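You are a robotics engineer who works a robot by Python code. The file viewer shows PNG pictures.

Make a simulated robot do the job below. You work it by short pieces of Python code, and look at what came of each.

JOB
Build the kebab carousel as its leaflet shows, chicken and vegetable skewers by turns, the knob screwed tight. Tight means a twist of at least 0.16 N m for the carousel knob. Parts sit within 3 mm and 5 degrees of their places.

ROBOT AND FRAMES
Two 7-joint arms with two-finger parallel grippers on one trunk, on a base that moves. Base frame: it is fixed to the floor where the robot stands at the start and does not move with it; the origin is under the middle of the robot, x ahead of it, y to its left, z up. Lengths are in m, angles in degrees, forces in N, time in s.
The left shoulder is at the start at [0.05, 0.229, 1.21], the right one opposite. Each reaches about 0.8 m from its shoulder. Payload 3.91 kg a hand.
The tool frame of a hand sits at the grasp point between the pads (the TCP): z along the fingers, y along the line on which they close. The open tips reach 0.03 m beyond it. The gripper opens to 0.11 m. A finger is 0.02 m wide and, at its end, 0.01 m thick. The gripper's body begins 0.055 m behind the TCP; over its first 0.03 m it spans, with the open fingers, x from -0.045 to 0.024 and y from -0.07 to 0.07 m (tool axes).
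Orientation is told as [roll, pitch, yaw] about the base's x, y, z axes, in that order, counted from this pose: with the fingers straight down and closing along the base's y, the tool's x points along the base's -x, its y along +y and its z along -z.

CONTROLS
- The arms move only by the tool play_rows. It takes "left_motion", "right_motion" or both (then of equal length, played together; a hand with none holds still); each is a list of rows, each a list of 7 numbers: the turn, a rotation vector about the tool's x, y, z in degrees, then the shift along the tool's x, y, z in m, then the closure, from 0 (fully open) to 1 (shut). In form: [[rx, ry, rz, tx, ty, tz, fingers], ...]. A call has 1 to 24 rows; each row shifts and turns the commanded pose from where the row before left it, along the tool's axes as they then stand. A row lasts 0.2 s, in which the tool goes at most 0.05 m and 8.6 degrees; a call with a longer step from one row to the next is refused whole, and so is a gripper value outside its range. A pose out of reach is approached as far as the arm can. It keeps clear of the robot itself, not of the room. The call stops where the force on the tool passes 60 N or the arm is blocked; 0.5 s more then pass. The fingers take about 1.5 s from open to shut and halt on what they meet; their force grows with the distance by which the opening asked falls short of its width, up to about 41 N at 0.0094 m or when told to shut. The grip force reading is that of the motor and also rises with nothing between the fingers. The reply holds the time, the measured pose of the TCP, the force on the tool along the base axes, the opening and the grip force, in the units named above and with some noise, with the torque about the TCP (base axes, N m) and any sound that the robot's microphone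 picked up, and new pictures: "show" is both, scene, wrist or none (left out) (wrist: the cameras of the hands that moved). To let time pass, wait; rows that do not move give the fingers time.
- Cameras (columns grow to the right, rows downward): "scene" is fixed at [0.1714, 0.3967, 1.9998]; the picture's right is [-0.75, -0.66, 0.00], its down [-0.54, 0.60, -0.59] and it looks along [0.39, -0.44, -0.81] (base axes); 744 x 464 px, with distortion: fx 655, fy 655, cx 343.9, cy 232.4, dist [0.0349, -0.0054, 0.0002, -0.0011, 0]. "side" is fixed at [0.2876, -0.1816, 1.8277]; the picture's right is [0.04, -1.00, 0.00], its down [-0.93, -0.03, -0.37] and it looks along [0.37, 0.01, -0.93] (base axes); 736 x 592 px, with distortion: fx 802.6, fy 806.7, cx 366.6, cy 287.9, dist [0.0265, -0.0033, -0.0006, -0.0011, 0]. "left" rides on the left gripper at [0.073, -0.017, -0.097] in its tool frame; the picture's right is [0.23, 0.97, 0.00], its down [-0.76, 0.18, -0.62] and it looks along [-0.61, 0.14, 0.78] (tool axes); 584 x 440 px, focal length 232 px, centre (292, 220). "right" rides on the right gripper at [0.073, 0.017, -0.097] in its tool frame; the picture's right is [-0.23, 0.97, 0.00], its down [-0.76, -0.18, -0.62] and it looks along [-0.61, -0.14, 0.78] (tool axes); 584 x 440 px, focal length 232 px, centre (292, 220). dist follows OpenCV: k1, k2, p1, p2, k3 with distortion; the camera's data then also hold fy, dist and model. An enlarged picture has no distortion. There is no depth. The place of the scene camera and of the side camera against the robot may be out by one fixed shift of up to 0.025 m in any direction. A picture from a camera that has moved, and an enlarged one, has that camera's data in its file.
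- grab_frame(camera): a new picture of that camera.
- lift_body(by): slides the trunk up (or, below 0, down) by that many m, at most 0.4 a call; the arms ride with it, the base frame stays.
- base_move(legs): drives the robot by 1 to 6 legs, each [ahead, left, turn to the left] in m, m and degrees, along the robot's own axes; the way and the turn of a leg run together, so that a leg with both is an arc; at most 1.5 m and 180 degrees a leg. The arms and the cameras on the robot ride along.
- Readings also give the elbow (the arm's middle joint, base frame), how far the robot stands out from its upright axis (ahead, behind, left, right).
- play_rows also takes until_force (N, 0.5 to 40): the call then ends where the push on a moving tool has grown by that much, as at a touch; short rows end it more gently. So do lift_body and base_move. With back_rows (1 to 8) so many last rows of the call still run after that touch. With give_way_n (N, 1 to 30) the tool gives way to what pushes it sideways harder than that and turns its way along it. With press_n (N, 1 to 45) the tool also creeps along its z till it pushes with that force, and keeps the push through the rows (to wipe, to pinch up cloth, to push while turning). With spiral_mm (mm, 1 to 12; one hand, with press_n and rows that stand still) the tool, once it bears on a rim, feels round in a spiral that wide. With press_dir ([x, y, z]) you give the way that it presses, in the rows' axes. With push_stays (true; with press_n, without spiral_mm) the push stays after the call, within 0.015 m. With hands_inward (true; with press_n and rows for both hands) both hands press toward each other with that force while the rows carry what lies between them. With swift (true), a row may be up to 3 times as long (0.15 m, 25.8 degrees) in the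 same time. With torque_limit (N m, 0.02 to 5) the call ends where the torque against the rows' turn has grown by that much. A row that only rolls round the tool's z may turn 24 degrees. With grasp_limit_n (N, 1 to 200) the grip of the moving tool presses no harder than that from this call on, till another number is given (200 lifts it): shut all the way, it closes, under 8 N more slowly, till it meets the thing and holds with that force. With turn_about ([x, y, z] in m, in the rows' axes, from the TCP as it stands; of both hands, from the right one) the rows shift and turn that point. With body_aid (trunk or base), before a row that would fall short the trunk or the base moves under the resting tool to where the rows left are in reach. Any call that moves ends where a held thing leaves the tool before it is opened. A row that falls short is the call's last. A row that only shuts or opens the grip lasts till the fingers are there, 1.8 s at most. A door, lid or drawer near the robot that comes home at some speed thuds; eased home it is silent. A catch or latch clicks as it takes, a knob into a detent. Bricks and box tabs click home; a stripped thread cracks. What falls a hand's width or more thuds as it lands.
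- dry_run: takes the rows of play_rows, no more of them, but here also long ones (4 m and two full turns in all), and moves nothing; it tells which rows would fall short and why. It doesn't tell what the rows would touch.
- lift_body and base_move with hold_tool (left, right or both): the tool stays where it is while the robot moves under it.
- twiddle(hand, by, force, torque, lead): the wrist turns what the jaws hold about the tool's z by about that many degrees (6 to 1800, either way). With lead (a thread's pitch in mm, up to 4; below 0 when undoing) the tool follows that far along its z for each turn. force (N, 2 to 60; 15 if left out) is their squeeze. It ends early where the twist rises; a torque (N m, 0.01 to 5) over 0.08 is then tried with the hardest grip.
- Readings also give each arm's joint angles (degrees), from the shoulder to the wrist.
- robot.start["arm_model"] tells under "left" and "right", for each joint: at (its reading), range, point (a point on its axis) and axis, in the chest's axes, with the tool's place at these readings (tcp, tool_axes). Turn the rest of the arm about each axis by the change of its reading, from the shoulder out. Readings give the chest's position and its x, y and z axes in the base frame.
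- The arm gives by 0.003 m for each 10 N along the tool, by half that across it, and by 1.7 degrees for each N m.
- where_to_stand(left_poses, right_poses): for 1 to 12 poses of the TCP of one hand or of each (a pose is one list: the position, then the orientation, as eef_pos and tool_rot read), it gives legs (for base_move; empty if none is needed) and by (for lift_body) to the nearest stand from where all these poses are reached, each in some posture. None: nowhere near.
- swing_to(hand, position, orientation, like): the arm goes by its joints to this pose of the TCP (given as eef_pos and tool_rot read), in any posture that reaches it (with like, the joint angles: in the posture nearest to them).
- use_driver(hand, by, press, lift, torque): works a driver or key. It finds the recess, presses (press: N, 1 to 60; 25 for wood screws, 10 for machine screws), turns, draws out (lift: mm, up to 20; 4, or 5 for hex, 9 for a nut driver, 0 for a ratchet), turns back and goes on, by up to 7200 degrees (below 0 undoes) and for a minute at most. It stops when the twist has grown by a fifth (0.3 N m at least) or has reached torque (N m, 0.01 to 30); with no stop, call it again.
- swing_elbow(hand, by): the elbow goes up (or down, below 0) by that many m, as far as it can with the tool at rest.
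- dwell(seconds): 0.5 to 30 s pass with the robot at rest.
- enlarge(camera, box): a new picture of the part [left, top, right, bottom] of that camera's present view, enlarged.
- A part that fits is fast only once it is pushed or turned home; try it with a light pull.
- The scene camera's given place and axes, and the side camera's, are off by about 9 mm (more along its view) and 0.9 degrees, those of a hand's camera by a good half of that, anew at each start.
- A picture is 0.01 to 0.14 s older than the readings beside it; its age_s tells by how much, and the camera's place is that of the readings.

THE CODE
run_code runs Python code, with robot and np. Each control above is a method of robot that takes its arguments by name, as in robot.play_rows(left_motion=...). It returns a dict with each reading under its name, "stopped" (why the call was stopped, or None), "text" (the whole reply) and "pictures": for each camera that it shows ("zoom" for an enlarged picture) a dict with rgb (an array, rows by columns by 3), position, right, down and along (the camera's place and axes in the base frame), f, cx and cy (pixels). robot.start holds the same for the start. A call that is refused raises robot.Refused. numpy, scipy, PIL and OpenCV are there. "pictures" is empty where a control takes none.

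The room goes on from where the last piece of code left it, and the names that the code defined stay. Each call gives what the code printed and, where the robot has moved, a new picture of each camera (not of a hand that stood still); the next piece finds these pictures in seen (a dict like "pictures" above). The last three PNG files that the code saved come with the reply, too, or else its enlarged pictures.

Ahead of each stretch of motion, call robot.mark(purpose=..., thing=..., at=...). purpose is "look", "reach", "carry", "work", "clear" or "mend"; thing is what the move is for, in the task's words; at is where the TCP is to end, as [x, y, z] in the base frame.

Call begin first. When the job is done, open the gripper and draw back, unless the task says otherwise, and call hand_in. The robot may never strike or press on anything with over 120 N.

Request:
begin()

```text
The code runs in /workdir/runs/start0.
t: 0.0
left_eef_pos: [0.4773, 0.1026, 1.1628]
left_tool_rot: [0.0, 0.0, 0.0]
left_force: [-0.7, 0.7, -0.4]
left_ft_torque: [0.0, -0.03, 0.01]
left_grip_width: 0.1101
left_finger_force: 0.0
left_joint angles: [105.3, 27.3, -85.3, 87.9, -76.6, 102.0, -117.4]
left_elbow: [0.3246, 0.3537, 1.2849]
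right_eef_pos: [0.3863, -0.2699, 1.2046]
right_tool_rot: [0.0, 0.0, 0.0]
right_force: [0.2, -0.1, 0.6]
right_ft_torque: [0.02, 0.0, 0.0]
right_grip_width: 0.1099
right_finger_force: 0.1
right_joint angles: [-18.9, 134.9, 33.6, 109.5, -48.0, 82.6, -142.5]
right_elbow: [0.1383, -0.444, 1.4189]
trunk travel left (down, up): [-0.43, 0.073]
robot x, y, heading: [0.0003, -0.0014, 0.2]
stands out: [0.522, 0.295, 0.417, 0.515]
chest position: [-0.0003, -0.0009, 1.2093]
chest axes: [[1.0, 0.0, 0.0], [0.0, 1.0, 0.0], [0.0, 0.0, 1.0]]
at 0 s; pictures: scene, right, left, side
```

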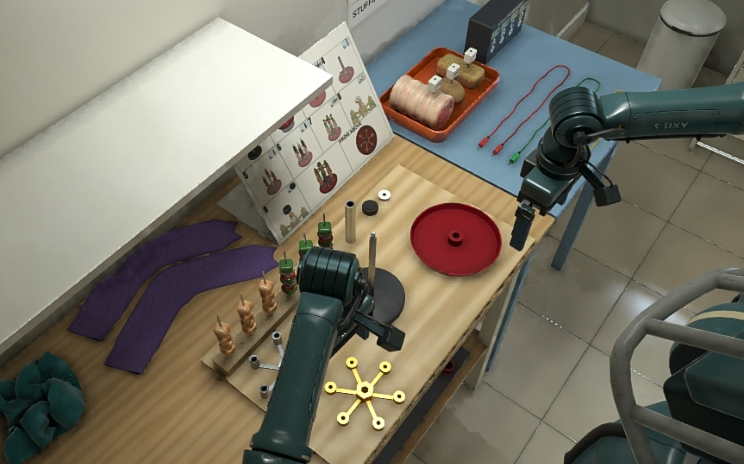

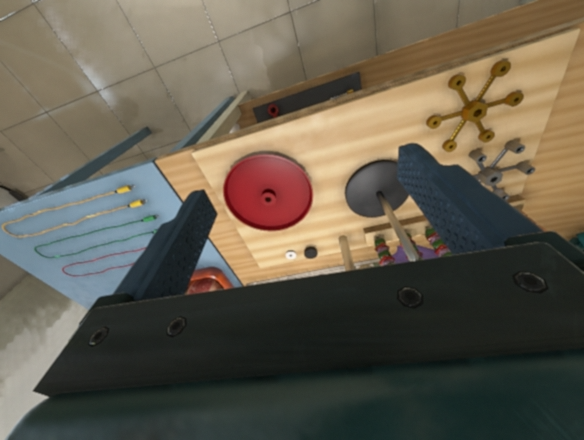

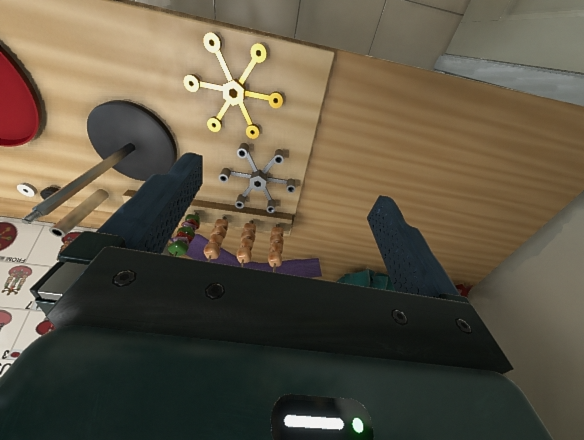

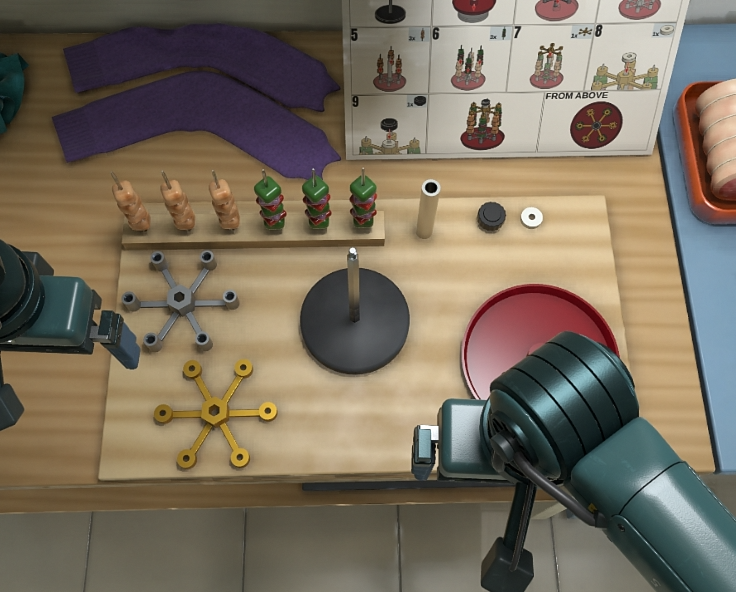

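```python
from PIL import Image
import cv2
def sv(p,name):
    Image.fromarray(p['rgb']).save(name)
r=robot.enlarge(camera='side',box=[340,0,690,165]); sv(r['pictures']['zoom'],'a.png')
print({k:v for k,v in r['pictures']['zoom'].items() if k!='rgb'}, r['pictures']['zoom']['rgb'].shape)
r=robot.enlarge(camera='scene',box=[225,15,405,250]); sv(r['pictures']['zoom'],'b.png')
print(robot.start.keys())
print({k:v for k,v in robot.start['pictures']['side'].items() if k!='rgb'})
print(robot.start['arm_model'])
```

```text
{'position': array([ 0.2876, -0.1816,  1.8277]), 'right': array([ 0.0353, -0.9994,  0.    ]), 'down': array([-0.929 , -0.0328, -0.3687]), 'along': array([ 0.3685,  0.013 , -0.9296]), 'f': 1693.5, 'cx': 56.0, 'cy': 640.9, 'age_s': 0.029} (589, 736, 3)
dict_keys(['stopped', 'text', 't', 'left_eef_pos', 'left_tool_rot', 'left_force', 'left_ft_torque', 'left_grip_width', 'left_finger_force', 'left_joint angles', 'left_elbow', 'right_eef_pos', 'right_tool_rot', 'right_force', 'right_ft_torque', 'right_grip_width', 'right_finger_force', 'right_joint angles', 'right_elbow', 'trunk travel left (down, up)', 'robot x, y, heading', 'stands out', 'chest position', 'chest axes', 'pictures', 'arm_model'])
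{'position': array([ 0.2876, -0.1816,  1.8277]), 'right': array([ 0.0353, -0.9994,  0.    ]), 'down': array([-0.929 , -0.0328, -0.3687]), 'along': array([ 0.3685,  0.013 , -0.9296]), 'f': 802.6, 'cx': 366.6, 'cy': 287.9, 'fy': 806.7, 'dist': array([ 0.0265, -0.0033, -0.0006, -0.0011,  0.    ]), 'model': 'radial', 'age_s': 0.029}
{'left': {'at': [105.26, 27.33, -85.33, 87.93, -76.61, 101.96, -117.41], 'range': [[-66.0, 170.0], [-23.0, 147.0], [-147.0, 147.0], [2.0, 144.0], [-164.0, 164.0], [-115.0, 115.0], [-172.0, 172.0]], 'point': [[0.05, 0.1646, 0.0], [0.05, 0.229, 0.0], [0.1297, 0.2717, 0.0218], [0.3241, 0.3536, 0.0765], [0.3842, 0.2801, 0.1009], [0.4761, 0.1029, 0.1432], [0.4761, 0.1029, 0.0882]], 'axis': [[0.0, -1.0, 0.0], [-0.2633, 0.0, 0.9647], [-0.8571, -0.4591, -0.2339], [0.2985, -0.0724, -0.9517], [-0.4506, 0.8683, -0.2074], [0.8876, 0.4606, 0.0001], [-0.0001, 0.0001, 1.0]], 'slides': [False, False, False, False, False, False, False], 'tcp': [0.4761, 0.1029, -0.0468], 'tool_axes': [[-1.0, -0.0003, -0.0001], [-0.0003, 1.0, -0.0001], [0.0001, -0.0001, -1.0]]}, 'right': {'at': [-18.9, 134.95, 33.55, 109.49, -48.01, 82.61, -142.47], 'range': [[-66.0, 170.0], [-23.0, 147.0], [-147.0, 147.0], [2.0, 144.0], [-164.0, 164.0], [-115.0, 115.0], [-172.0, 172.0]], 'point': [[0.05, -0.1646, 0.0], [0.05, -0.229, 0.0], [0.0713, -0.2948, 0.0622], [0.1392, -0.4406, 0.2092], [0.2252, -0.3933, 0.2101], [0.3856, -0.2701, 0.1839], [0.3856, -0.2701, 0.1289]], 'axis': [[0.0, -1.0, 0.0], [-0.9461, 0.0, 0.3239], [0.2289, -0.7078, 0.6684], [-0.3318, 0.5887, 0.7371], [0.7864, 0.6042, -0.1286], [-0.6093, 0.793, 0.0], [0.0001, 0.0, -1.0]], 'slides': [False, False, False, False, False, False, False], 'tcp': [0.3856, -0.2701, -0.0061], 'tool_axes': [[-1.0, 0.0, -0.0001], [0.0, 1.0, 0.0], [0.0001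, 0.0, -1.0]]}}
at 0 s; pictures: a.png, b.png
```

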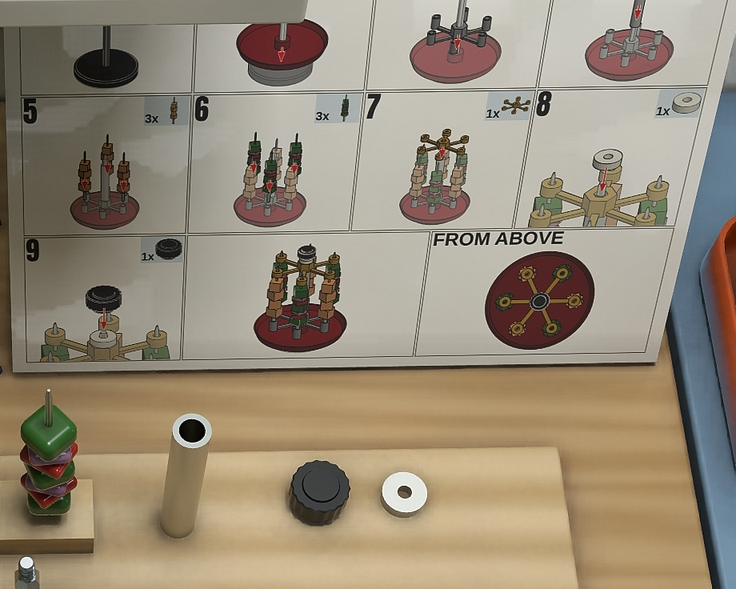

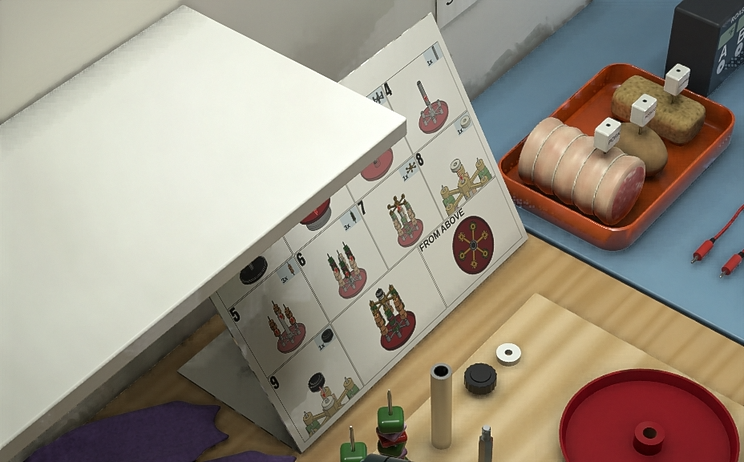

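```python
def zoom(cam,box,name=None):
    r=robot.enlarge(camera=cam,box=box); p=r['pictures']['zoom']
    if name: sv(p,name)
    return p
z=zoom('side',[340,0,520,100],'a.png')
z=zoom('side',[505,0,690,100],'b.png')
z=zoom('side',[440,80,650,165],'c.png')
```

```text
at 0 s; pictures: a.png, b.png, c.png
```

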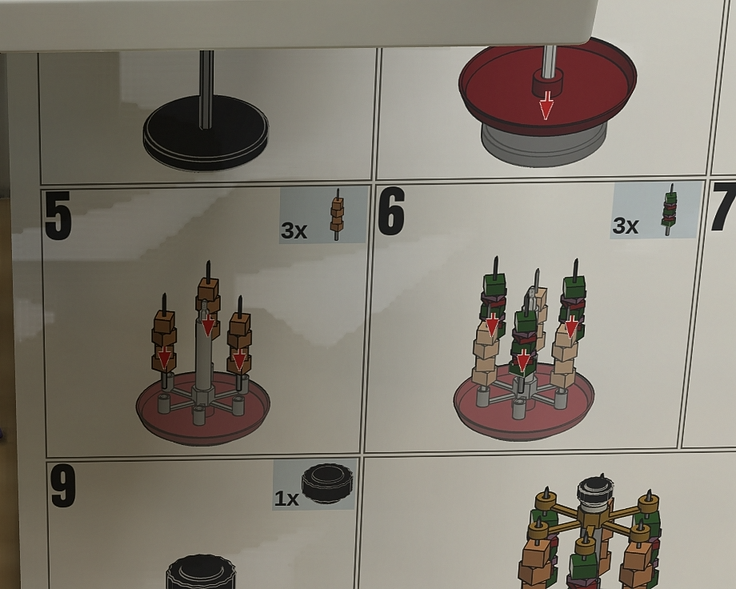

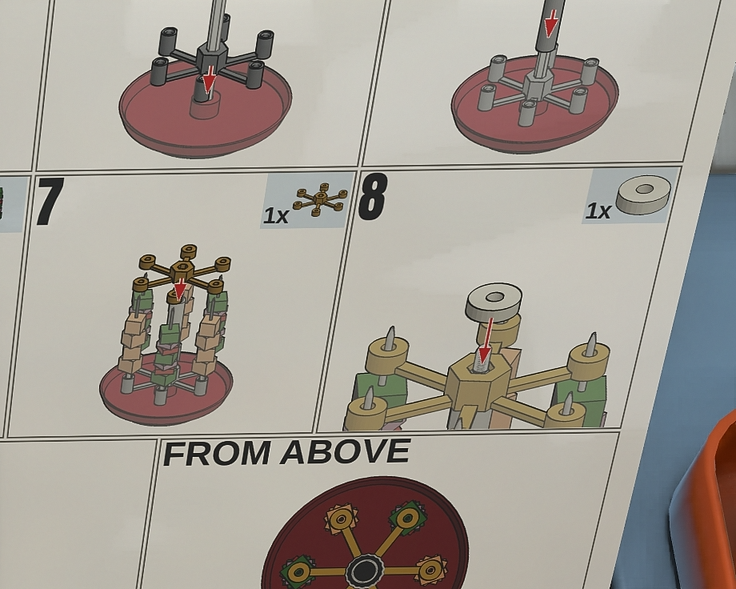

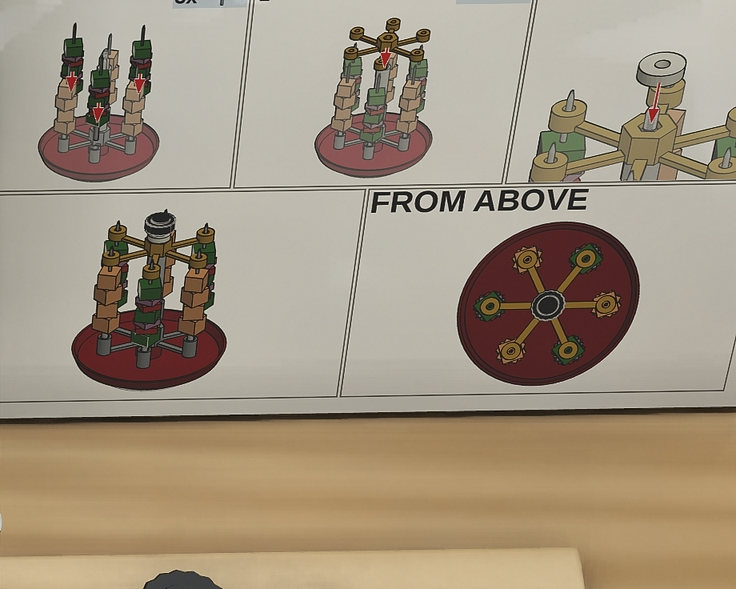

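```python
z1=zoom('side',[110,235,260,365],'a.png')
z2=zoom('side',[140,350,290,480],'b.png')
z3=zoom('side',[280,235,430,380],'c.png')
```

```text
at 0 s; pictures: a.png, b.png, c.png
```

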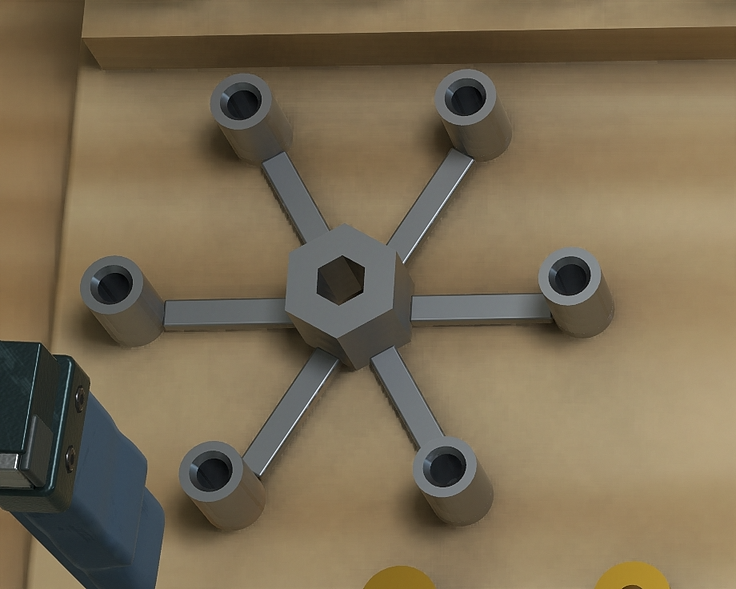

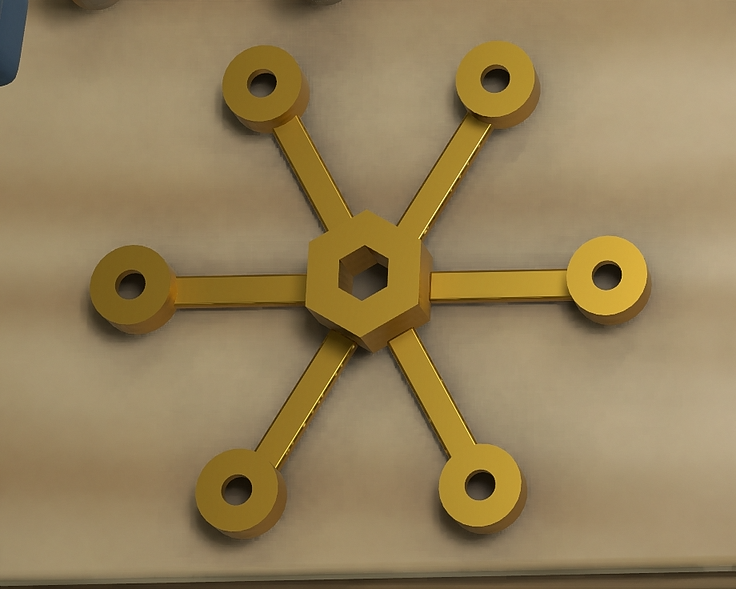

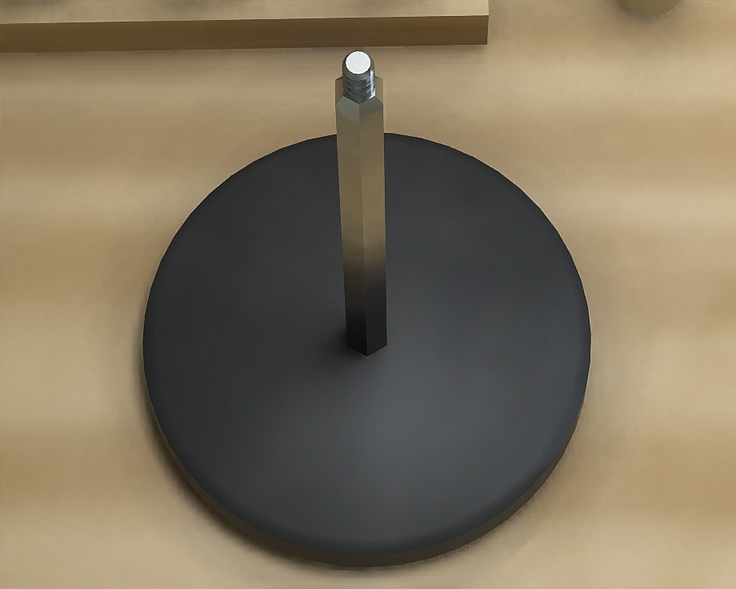

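```python
z4=zoom('side',[105,150,255,260],'a.png')
z5=zoom('side',[245,150,395,260],'b.png')
z6=zoom('side',[405,160,555,260],'c.png')
```

```text
at 0 s; pictures: a.png, b.png, c.png
```

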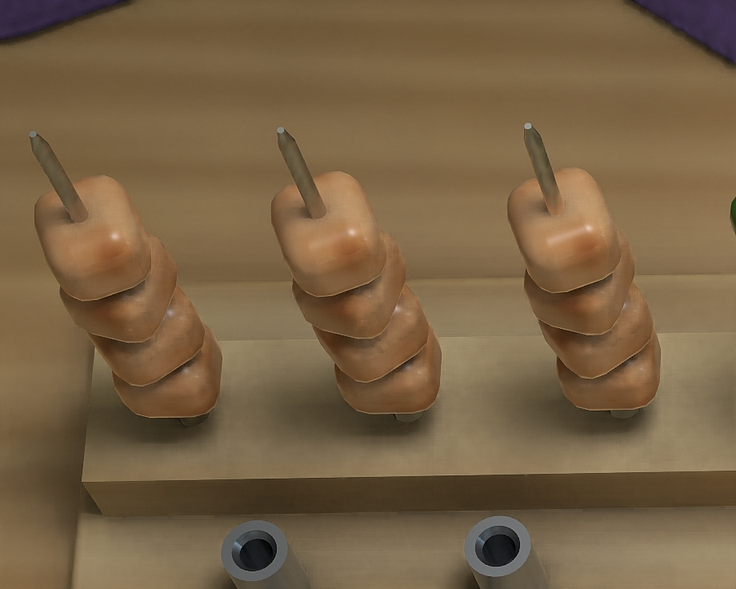

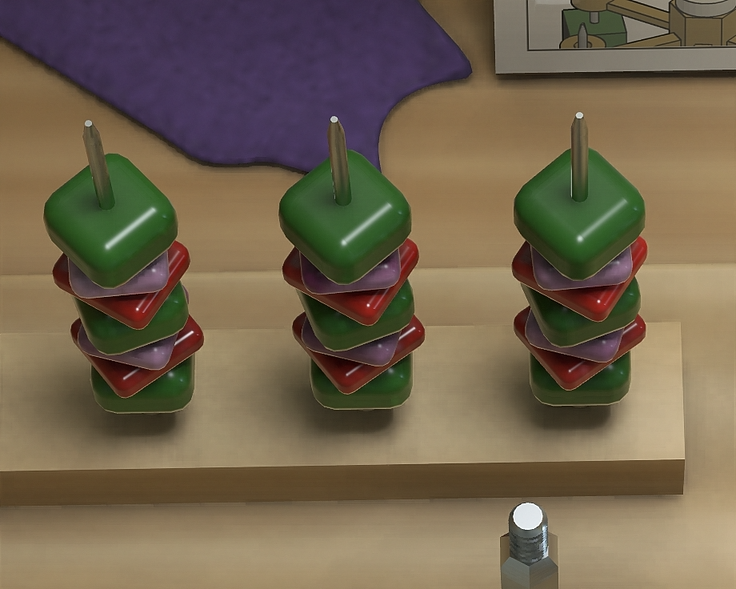

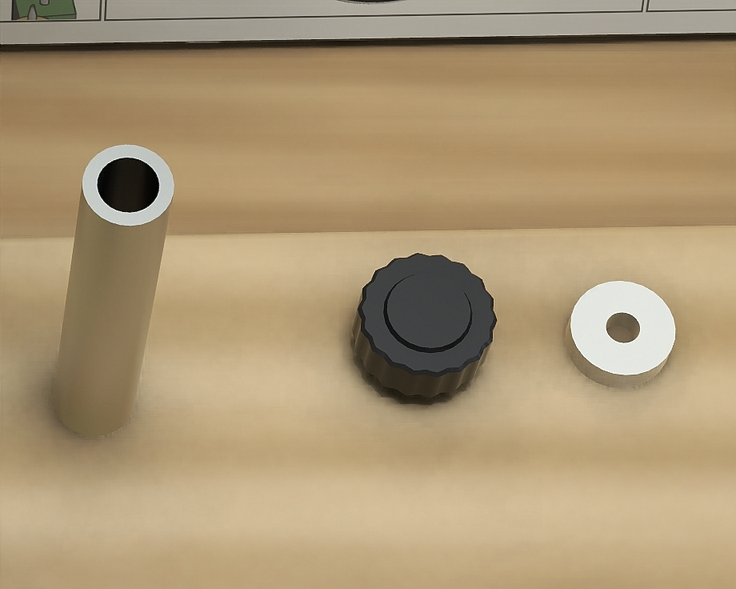

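```python
s1=zoom('scene',[390,190,530,285],'a.png')
s2=zoom('scene',[300,180,440,275],'b.png')
s3=zoom('scene',[295,340,445,440],'c.png')
```

```text
at 0 s; pictures: a.png, b.png, c.png
```

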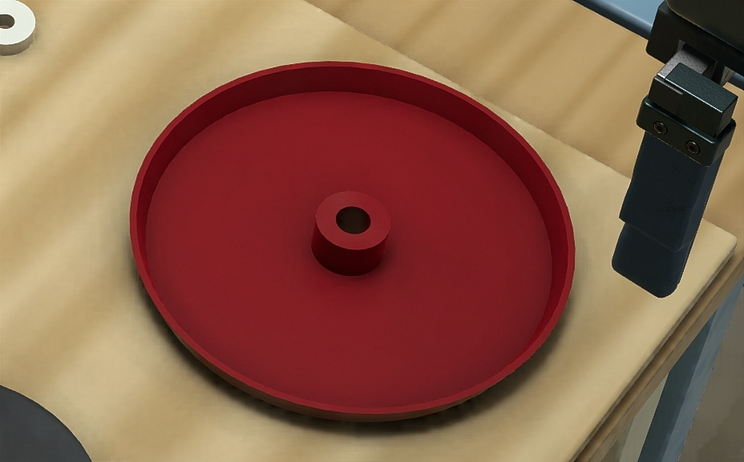

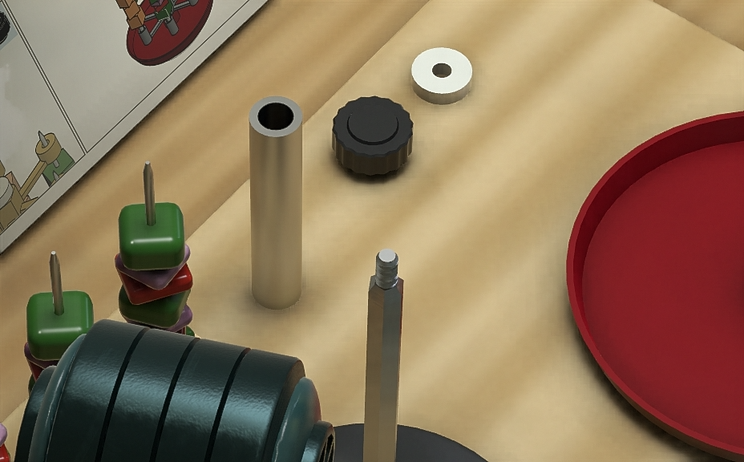

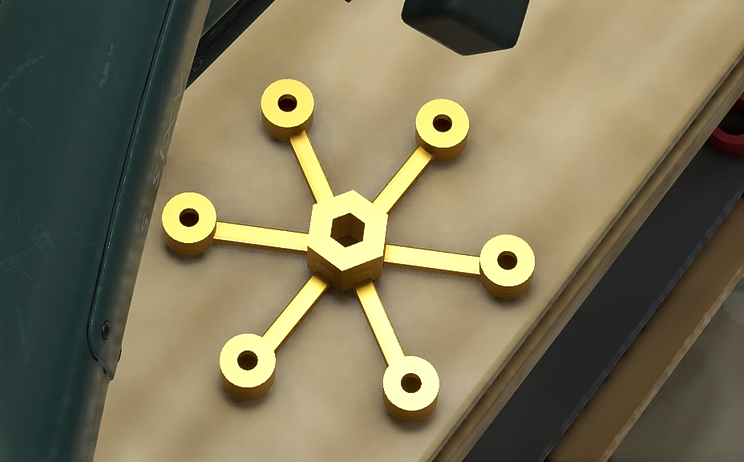

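```python
s4=zoom('scene',[185,260,335,410],'a.png')
s5=zoom('scene',[300,220,440,330],'b.png')
z7=zoom('side',[450,270,630,410],'c.png')
```

```text
at 0 s; pictures: a.png, b.png, c.png
```

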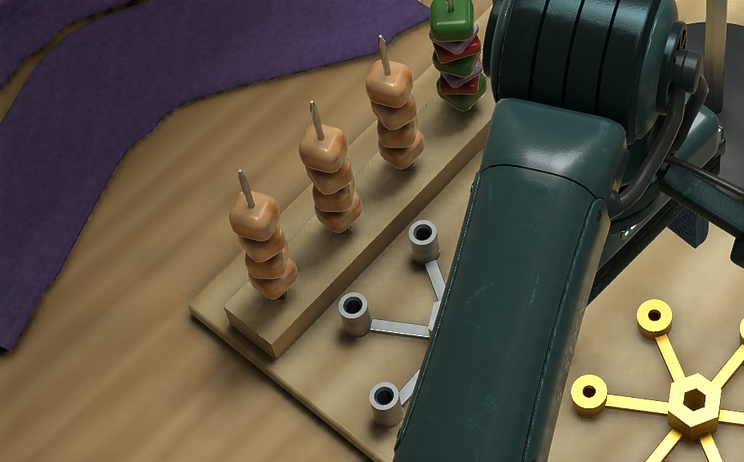

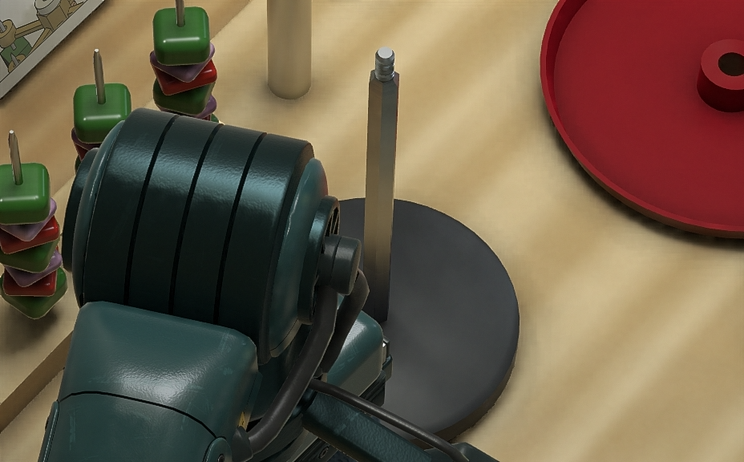

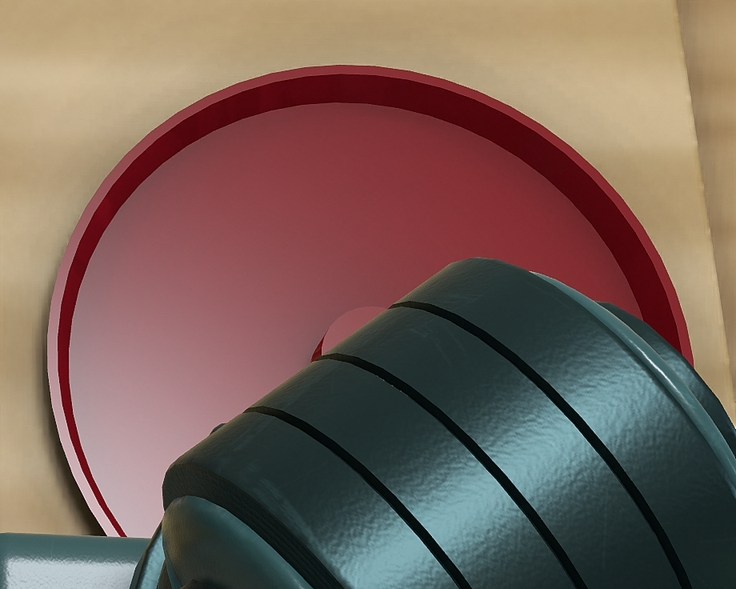

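```python
l1=zoom('left',[170,25,310,145],'a.png')
l2=zoom('left',[190,130,330,280],'b.png')
l3=zoom('left',[5,150,135,250],'c.png')
for p in (l1,l2,l3): print({k:v for k,v in p.items() if k!='rgb'})
```

```text
{'position': array([0.403 , 0.0848, 1.2589]), 'right': array([-0.2273,  0.9739, -0.0015]), 'down': array([0.7614, 0.1786, 0.6233]), 'along': array([ 0.6072,  0.1405, -0.782 ]), 'f': 852.3, 'cx': 482.7, 'cy': 715.0, 'age_s': 0.054}
{'position': array([0.403 , 0.0848, 1.2589]), 'right': array([-0.2273,  0.9739, -0.0015]), 'down': array([0.7614, 0.1786, 0.6233]), 'along': array([ 0.6072,  0.1405, -0.782 ]), 'f': 681.9, 'cx': 385.9, 'cy': 264.0, 'age_s': 0.054}
{'position': array([0.403 , 0.0848, 1.2589]), 'right': array([-0.2273,  0.9739, -0.0015]), 'down': array([0.7614, 0.1786, 0.6233]), 'along': array([ 0.6072,  0.1405, -0.782 ]), 'f': 1022.8, 'cx': 1268.8, 'cy': 308.0, 'age_s': 0.054}
at 0 s; pictures: a.png, b.png, c.png
```

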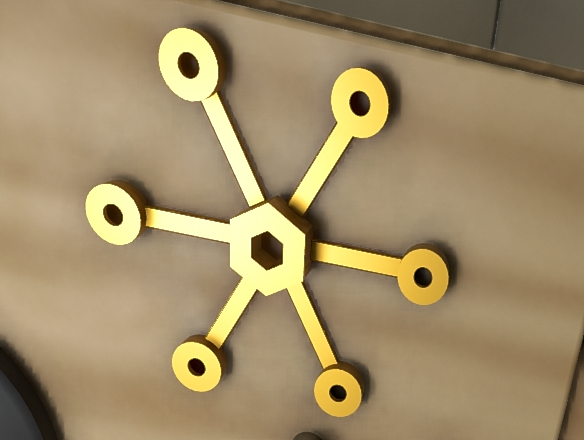

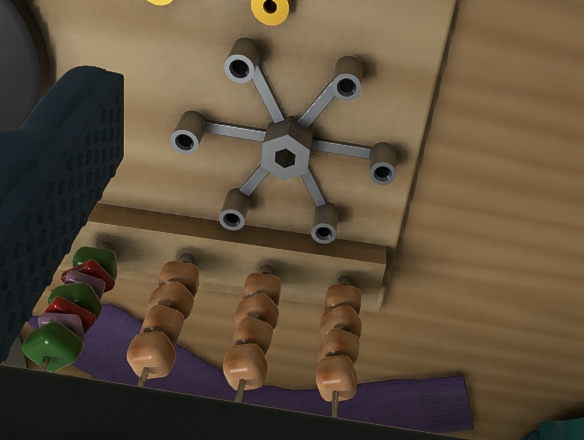

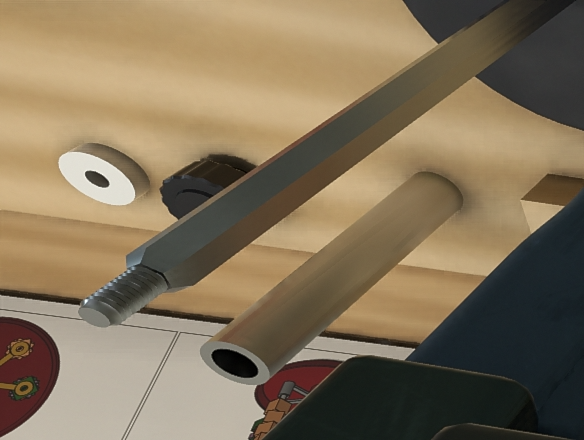

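```python
r1=zoom('right',[205,140,365,270],'a.png')
r2=zoom('right',[410,50,550,190],'b.png')
z8=zoom('side',[390,390,510,490],'c.png')
for p in (r1,r2): print({k:v for k,v in p.items() if k!='rgb'})
```

```text
{'position': array([ 0.3128, -0.2527,  1.3008]), 'right': array([ 0.227 ,  0.9739, -0.0011]), 'down': array([ 0.7612, -0.1767,  0.624 ]), 'along': array([ 0.6075, -0.1425, -0.7815]), 'f': 786.8, 'cx': 315.7, 'cy': 270.8, 'age_s': 0.051}
{'position': array([ 0.3128, -0.2527,  1.3008]), 'right': array([ 0.227 ,  0.9739, -0.0011]), 'down': array([ 0.7612, -0.1767,  0.624 ]), 'along': array([ 0.6075, -0.1425, -0.7815]), 'f': 730.6, 'cx': -298.9, 'cy': 534.3, 'age_s': 0.051}
at 0 s; pictures: a.png, b.png, c.png
```

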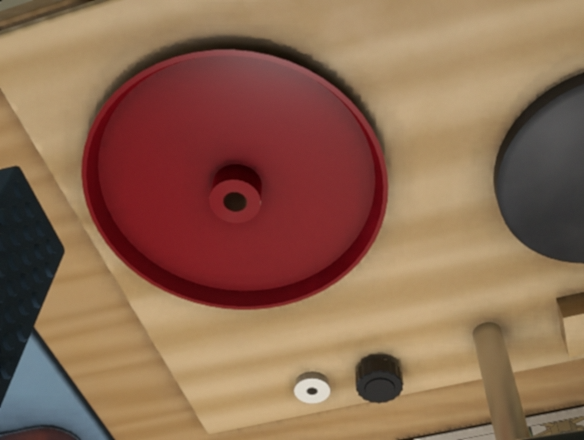

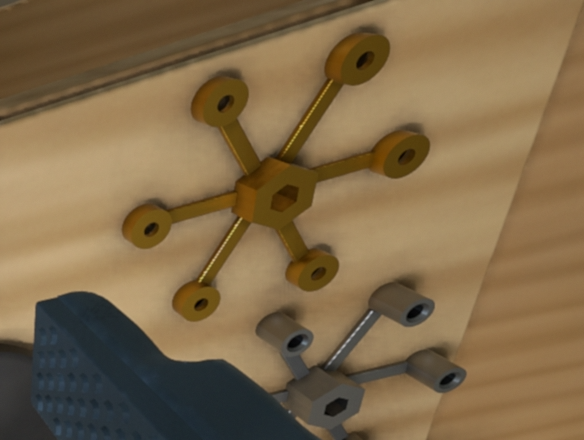

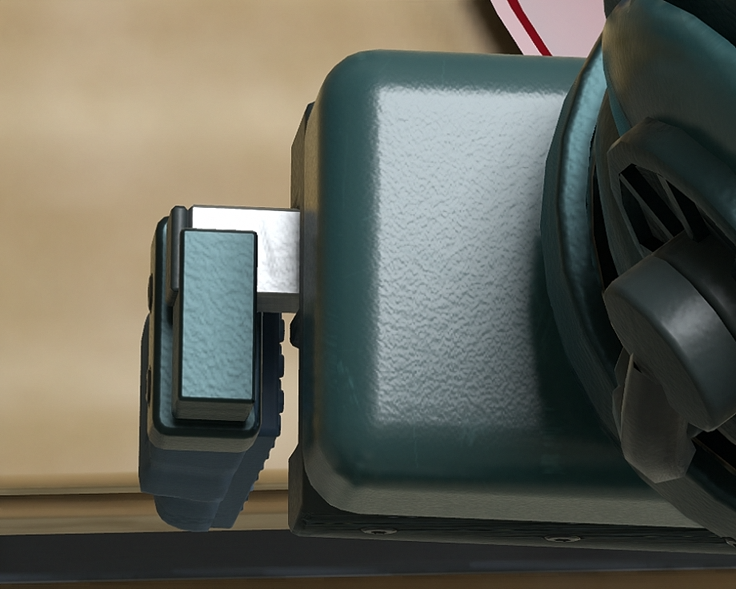

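```python
from scipy.spatial.transform import Rotation as Rot
from scipy.optimize import least_squares
np.set_printoptions(precision=4,suppress=True,linewidth=160)
def meta(p): return {k:v for k,v in p.items() if k!='rgb'}
OBS=[]
def ob(cam,p,d,s=1.0):
    m=meta(p)
    for k,v in d.items(): OBS.append((k,cam,m,np.array(v,float),s))
ob('side',z1,dict(cA=(241,100),cB=(465,96),cC=(570,275),cD=(445,466),cE=(211,470),cF=(111,285),cH=(340,279)))
ob('side',z2,dict(gA=(262,82),gB=(496,78),gC=(607,275),gD=(480,485),gE=(237,489),gF=(130,284),gH=(363,272)))
ob('side',z3,dict(tip=(358,62)))
ob('side',z4,dict(k1=(33,134),k2=(280,130),k3=(528,126)))
ob('side',z5,dict(v1=(88,123),v2=(334,119),v3=(579,115),tip=(528,515)))
ob('side',z6,dict(tube=(128,184),knob=(429,308),wash=(623,327)))
ob('scene',s1,dict(tray=(353,219)))
ob('scene',s2,dict(tube=(275,116),knob=(373,120),wash=(442,70),tip=(388,256),v3=(148,162),v2=(53,252)))
ob('scene',s3,dict(gB=(287,103),gC=(442,123),gD=(507,260),gE=(411,383),gF=(247,360),gA=(189,217),gH=(348,229)))
ob('scene',s4,dict(k1=(240,171),k2=(312,102),k3=(381,37),cB=(423,233),cA=(353,305),cF=(384,396)))
ob('scene',s5,dict(v1=(11,131),v2=(97,50)))
ob('left',l1,dict(gD=(188,64),gE=(359,102),gF=(423,277),gA=(338,393),gB=(197,367),gC=(113,214),gH=(264,248)))
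ob('left',l2,dict(cD=(239,67),cE=(346,86),cF=(382,172),cA=(323,232),cB=(232,218),cC=(185,141),cH=(285,158)))
ob('left',l3,dict(wash=(97,179),tip=(94,316),tube=(234,362)))
ob('right',r1,dict(tray=(235,201),wash=(312,391),knob=(379,384)))
ob('right',r2,dict(gD=(225,102),gE=(365,60),gF=(406,156),gA=(317,273),gB=(200,304),gC=(150,229),gH=(285,199),cD=(296,341),cE=(416,311),cF=(450,378),cH=(336,407)))
CAMS=['side','scene','left','right']
COR={c:np.zeros(6) for c in CAMS}
def campose(cam,m,cor=None):
    c=COR[cam] if cor is None else cor
    R=np.array([m['right'],m['down'],m['along']]).T
    U,_,Vt=np.linalg.svd(R); R=U@Vt
    return np.array(m['position'])+R@c[:3], R@Rot.from_rotvec(c[3:]).as_matrix()
def proj(cam,m,X,cor=None):
    C,R=campose(cam,m,cor); q=(np.asarray(X,float)-C)@R
    x=q[...,0]/q[...,2]; y=q[...,1]/q[...,2]
    if 'dist' in m:
        k1,k2,p1,p2,k3=m['dist']; r2=x*x+y*y; d=1+k1*r2+k2*r2*r2
        x,y=x*d+2*p1*x*y+p2*(r2+2*x*x), y*d+p1*(r2+2*y*y)+2*p2*x*y
    return np.stack([m['f']*x+m['cx'],m.get('fy',m['f'])*y+m['cy']],-1)
def ray(cam,m,uv):
    C,R=campose(cam,m)
    if 'dist' in m:
        K=np.array([[m['f'],0,m['cx']],[0,m['fy'],m['cy']],[0,0,1]])
        x,y=cv2.undistortPoints(np.array([[uv]],float),K,np.array(m['dist']))[0,0]
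    else: x,y=(uv[0]-m['cx'])/m['f'],(uv[1]-m['cy'])/m['f']
    d=R@np.array([x,y,1]); return C,d/np.linalg.norm(d)
def onz(cam,m,uv,z):
    C,d=ray(cam,m,uv); return C+d*(z-C[2])/d[2]
def tri(*obs):
    A=np.zeros((3,3));b=np.zeros(3)
    for cam,m,uv in obs:
        C,d=ray(cam,m,uv); M=np.eye(3)-np.outer(d,d);A+=M;b+=M@C
    return np.linalg.solve(A,b)
PRI=[]
def BA(verbose=True):
    global P
    names=sorted({o[0] for o in OBS})
    X0=[tri(*[(o[1],o[2],o[3]) for o in OBS if o[0]==n]) for n in names]
    x0=np.concatenate([COR[c] for c in CAMS]+[np.zeros(3)]+X0)
    Rs={c:campose(c,meta(robot.start['pictures'][c]),np.zeros(6))[1] for c in ('side','scene')}
    def f(x):
        cor={c:x[6*i:6*i+6] for i,c in enumerate(CAMS)}; sh=x[24:27]
        Q={n:x[27+3*i:30+3*i] for i,n in enumerate(names)}
        r=[(proj(c,m,Q[n],cor[c])-uv)/s for n,c,m,uv,s in OBS]
        for c in ('side','scene'): r+= [(Rs[c]@cor[c][:3]-sh)/0.009,cor[c][3:]/np.radians(0.6)]
        r.append(sh/0.012)
        for c in ('left','right'): r+=[cor[c][:3]/0.003,cor[c][3:]/np.radians(0.3)]
        for g in (['g'+a for a in 'ABCDEF'],['c'+a for a in 'ABCDEF'],['k1','k2','k3','v1','v2','v3']):
            z=np.array([Q[n][2] for n in g]); r.append((z-z.mean())/0.0002)
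        for fn in PRI: r.append(np.atleast_1d(fn(Q,cor)))
        return np.concatenate(r)
    s=least_squares(f,x0,x_scale=0.01)
    for i,c in enumerate(CAMS): COR[c]=s.x[6*i:6*i+6]
    P={n:s.x[27+3*i:30+3*i] for i,n in enumerate(names)}
    cov=np.linalg.inv(s.jac.T@s.jac); sd=np.sqrt(np.diag(cov))
    if verbose:
        for c in CAMS: print(c,COR[c][:3]*1000,np.degrees(COR[c][3:]))
        res=s.fun[:2*len(OBS)].reshape(-1,2); print('rms',np.sqrt((res**2).mean()))
        for o,e in zip(OBS,res):
            if np.abs(e).max()>2: print('big',o[0],o[1],e)
        for i,n in enumerate(names): print(n,P[n],(sd[27+3*i:30+3*i]*1000).round(1))
BA()
```

```text
side [-12.084    5.186    5.5328] [-0.419  -0.0353 -0.144 ]
scene [-12.9906   2.8797  10.8617] [ 1.1613 -0.4281  0.1372]
left [ 2.6476  2.0047 -4.8152] [-0.1456  0.3048 -0.4446]
right [-2.2099 -1.0342  5.0428] [-0.104  -0.539   0.4177]
rms 0.5470424901784479
big wash right [ 0.3121 -2.5781]
big knob right [0.1906 2.7862]
cA [0.6782 0.1098 0.8867] [4.2 3.1 4.8]
cB [0.6816 0.0478 0.8867] [4.2 2.8 4.8]
cC [0.6298 0.0133 0.8867] [3.7 2.6 4.8]
cD [0.574  0.0413 0.8867] [3.3 2.7 4.8]
cE [0.5705 0.1036 0.8867] [3.3 3.  4.8]
cF [0.6221 0.138  0.8867] [3.7 3.3 4.8]
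cH [0.6258 0.0755 0.8882] [3.7 2.9 4.9]
gA [0.5398 0.0525 0.8733] [3.1 2.7 4.8]
gB [ 0.5433 -0.0097  0.8732] [3.1 2.5 4.8]
gC [ 0.4911 -0.044   0.8733] [2.8 2.4 4.8]
gD [ 0.4353 -0.016   0.8733] [2.6 2.4 4.8]
gE [0.4319 0.0463 0.8733] [2.6 2.6 4.8]
gF [0.4841 0.0807 0.8733] [2.8 2.8 4.8]
gH [0.4872 0.0179 0.8831] [2.8 2.5 4.7]
k1 [0.7201 0.1322 1.026 ] [4.3 3.3 3.6]
k2 [0.7233 0.0761 1.0261] [4.3 3.  3.6]
k3 [0.7264 0.0197 1.026 ] [4.3 2.7 3.6]
knob [ 0.759  -0.316   0.8815] [5.1 3.6 5.2]
tip [ 0.6116 -0.1434  1.0799] [3.4 2.5 3.1]
tray [ 0.5684 -0.3713  0.8841] [3.7 4.  5.5]
tube [ 0.7403 -0.2289  0.9791] [4.6 3.  4.1]
v1 [ 0.7299 -0.0364  1.0261] [4.4 2.6 3.6]
v2 [ 0.733  -0.0927  1.026 ] [4.4 2.6 3.6]
v3 [ 0.7361 -0.1488  1.0261] [4.4 2.7 3.6]
wash [ 0.7619 -0.3696  0.8689] [5.2 4.1 5.4]
at 0 s; pictures: none, as the robot has not moved
```

```python
def zat(cam,m,uv,xy):
    C,d=ray(cam,m,uv); t=np.dot(np.array(xy[:2])-C[:2],d[:2])/np.dot(d[:2],d[:2]); return C+d*t
def dist(cam,m,a,b,z): return np.linalg.norm(onz(cam,m,a,z)-onz(cam,m,b,z))*1000
print('tube bottom',tri(('side',z6,(96,401)),('scene',s2,(276,290))))
print('tube OD,ID',dist('side',z6,(82,184),(174,184),P['tube'][2]),dist('side',z6,(97,184),(159,184),P['tube'][2]))
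print('knob',dist('side',z6,(358,312),(496,312),P['knob'][2]),'wash',dist('side',z6,(570,327),(676,327),P['wash'][2]),dist('side',z6,(606,327),(640,327),P['wash'][2]))
print('gray hub AF',dist('side',z1,(287,280),(394,280),P['cH'][2]),'hole',dist('side',z1,(317.5,280),(364,280),P['cH'][2]))
print('cup',dist('side',z1,(539,275),(602,275),P['cC'][2]),dist('side',z1,(549,275),(591,275),P['cC'][2]))
print('gold hub AF',dist('side',z2,(308,272),(420,272),P['gH'][2]),'hole',dist('side',z2,(339,272),(388,272),P['gH'][2]))
print('ring',dist('side',z2,(567,275),(648,275),P['gC'][2]),dist('side',z2,(592,275),(622,275),P['gC'][2]))
print('shaft AF',dist('side',z3,(335.5,100),(383.5,100),1.06),'thread',dist('side',z3,(342,70),(375,70),1.078))
print('shaft shoulder',zat('side',z3,(359.5,100),P['tip']),'foot',zat('side',z3,(366.5,336),P['tip']))
print('stand dia',dist('side',z3,(143,345),(591,345),0.872))
print('tray dia',dist('scene',s1,(131,225),(574,250),0.88),'hub',dist('scene',s1,(315,218),(391,221),P['tray'][2]),dist('scene',s1,(335.5,218),(370.5,220),P['tray'][2]))
print('tray hub foot',zat('scene',s1,(348,247),P['tray']))
sh1=zoom('side',[340,0,520,100]); sh2=zoom('scene',[225,15,405,250])
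print('shelf',tri(('side',sh1,(590,42)),('scene',sh2,(405,137))))
print('rack corner top',tri(('side',z4,(82,482)),('scene',s4,(272,345))),'bottom',tri(('side',z4,(103,515)),('scene',s4,(276,361))))
for n,a,b in (('k1',(79,217),(252,206)),('k2',(317,212),(321,137)),('k3',(555,208),(388,72))):
    print(n,'cube top',tri(('side',z4,a),('scene',s4,b)))
print('v3 cube top',tri(('side',z5,(580,197)),('scene',s2,(151,222))))
print('stick',dist('side',z5,(571,160),(588,160),1.01),'foot',dist('side',z4,(608,412),(638,412),0.88))
a=zoom('scene',[350,222,396,262],'a.png'); b=zoom('side',[325,240,385,290],'b.png'); c=zoom('left',[160,200,300,280],'c.png')
```

```text
tube bottom [ 0.7404 -0.2294  0.8574]
tube OD,ID 22.13806198309622 14.919128727567069
knob 36.577080282701765 wash 28.427538909334526 9.118267197111349
gray hub AF 29.149797628705223 hole 12.667903353658156
cup 17.20042239089196 11.466947090074067
gold hub AF 29.084195059597437 hole 12.724334107662438
ring 21.2489990258883 7.86999887819277
shaft AF 12.117491416815845 thread 8.163046031663646
shaft shoulder [ 0.6116 -0.1434  1.0561] foot [ 0.6116 -0.1427  0.8733]
stand dia 137.01772228605856
tray dia 191.0254466402921 hub 32.814249713534416 15.10123014917358
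tray hub foot [ 0.568  -0.3715  0.8638]
shelf [ 0.8108 -0.2589  1.2247]
rack corner top [0.6972 0.1585 0.8821] bottom [0.6976 0.1591 0.8604]
k1 cube top [0.7193 0.1323 0.9881]
k2 cube top [0.7227 0.0761 0.9887]
k3 cube top [0.7256 0.0198 0.9891]
v3 cube top [ 0.7359 -0.1489  0.988 ]
stick 3.959996987176283 foot 7.8657855009055675
at 0 s; pictures: a.png, b.png, c.png
```

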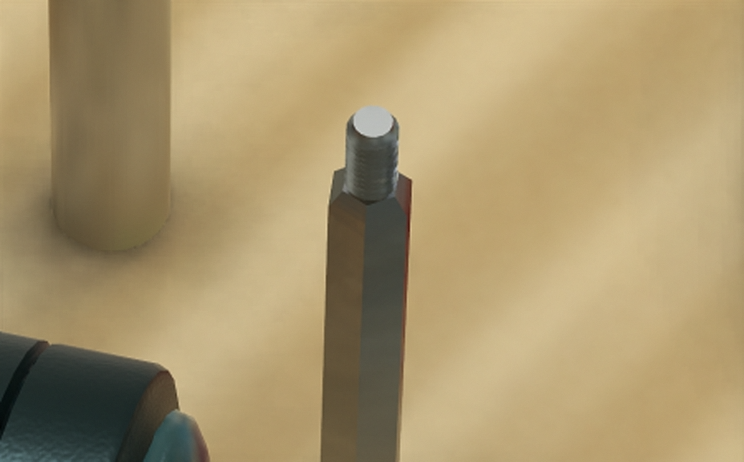

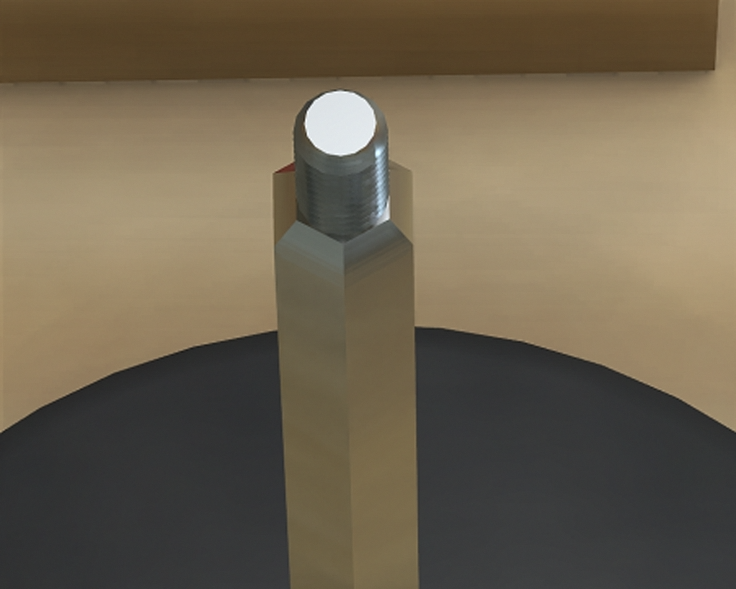

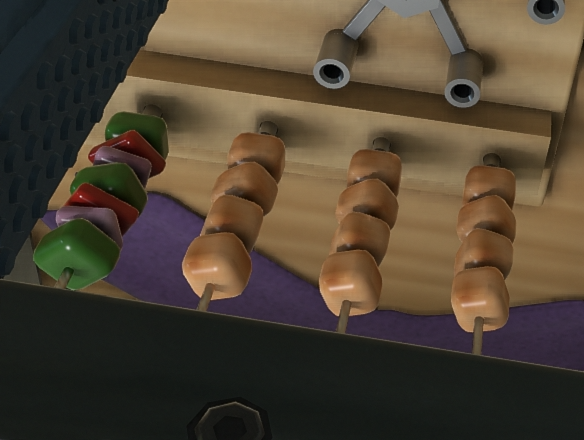

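```python
h1=zoom('scene',[490,75,650,260],'a.png'); h2=zoom('side',[400,320,660,592],'b.png'); h3=zoom('side',[0,230,160,440],'c.png')
```

```text
at 0 s; pictures: a.png, b.png, c.png
```

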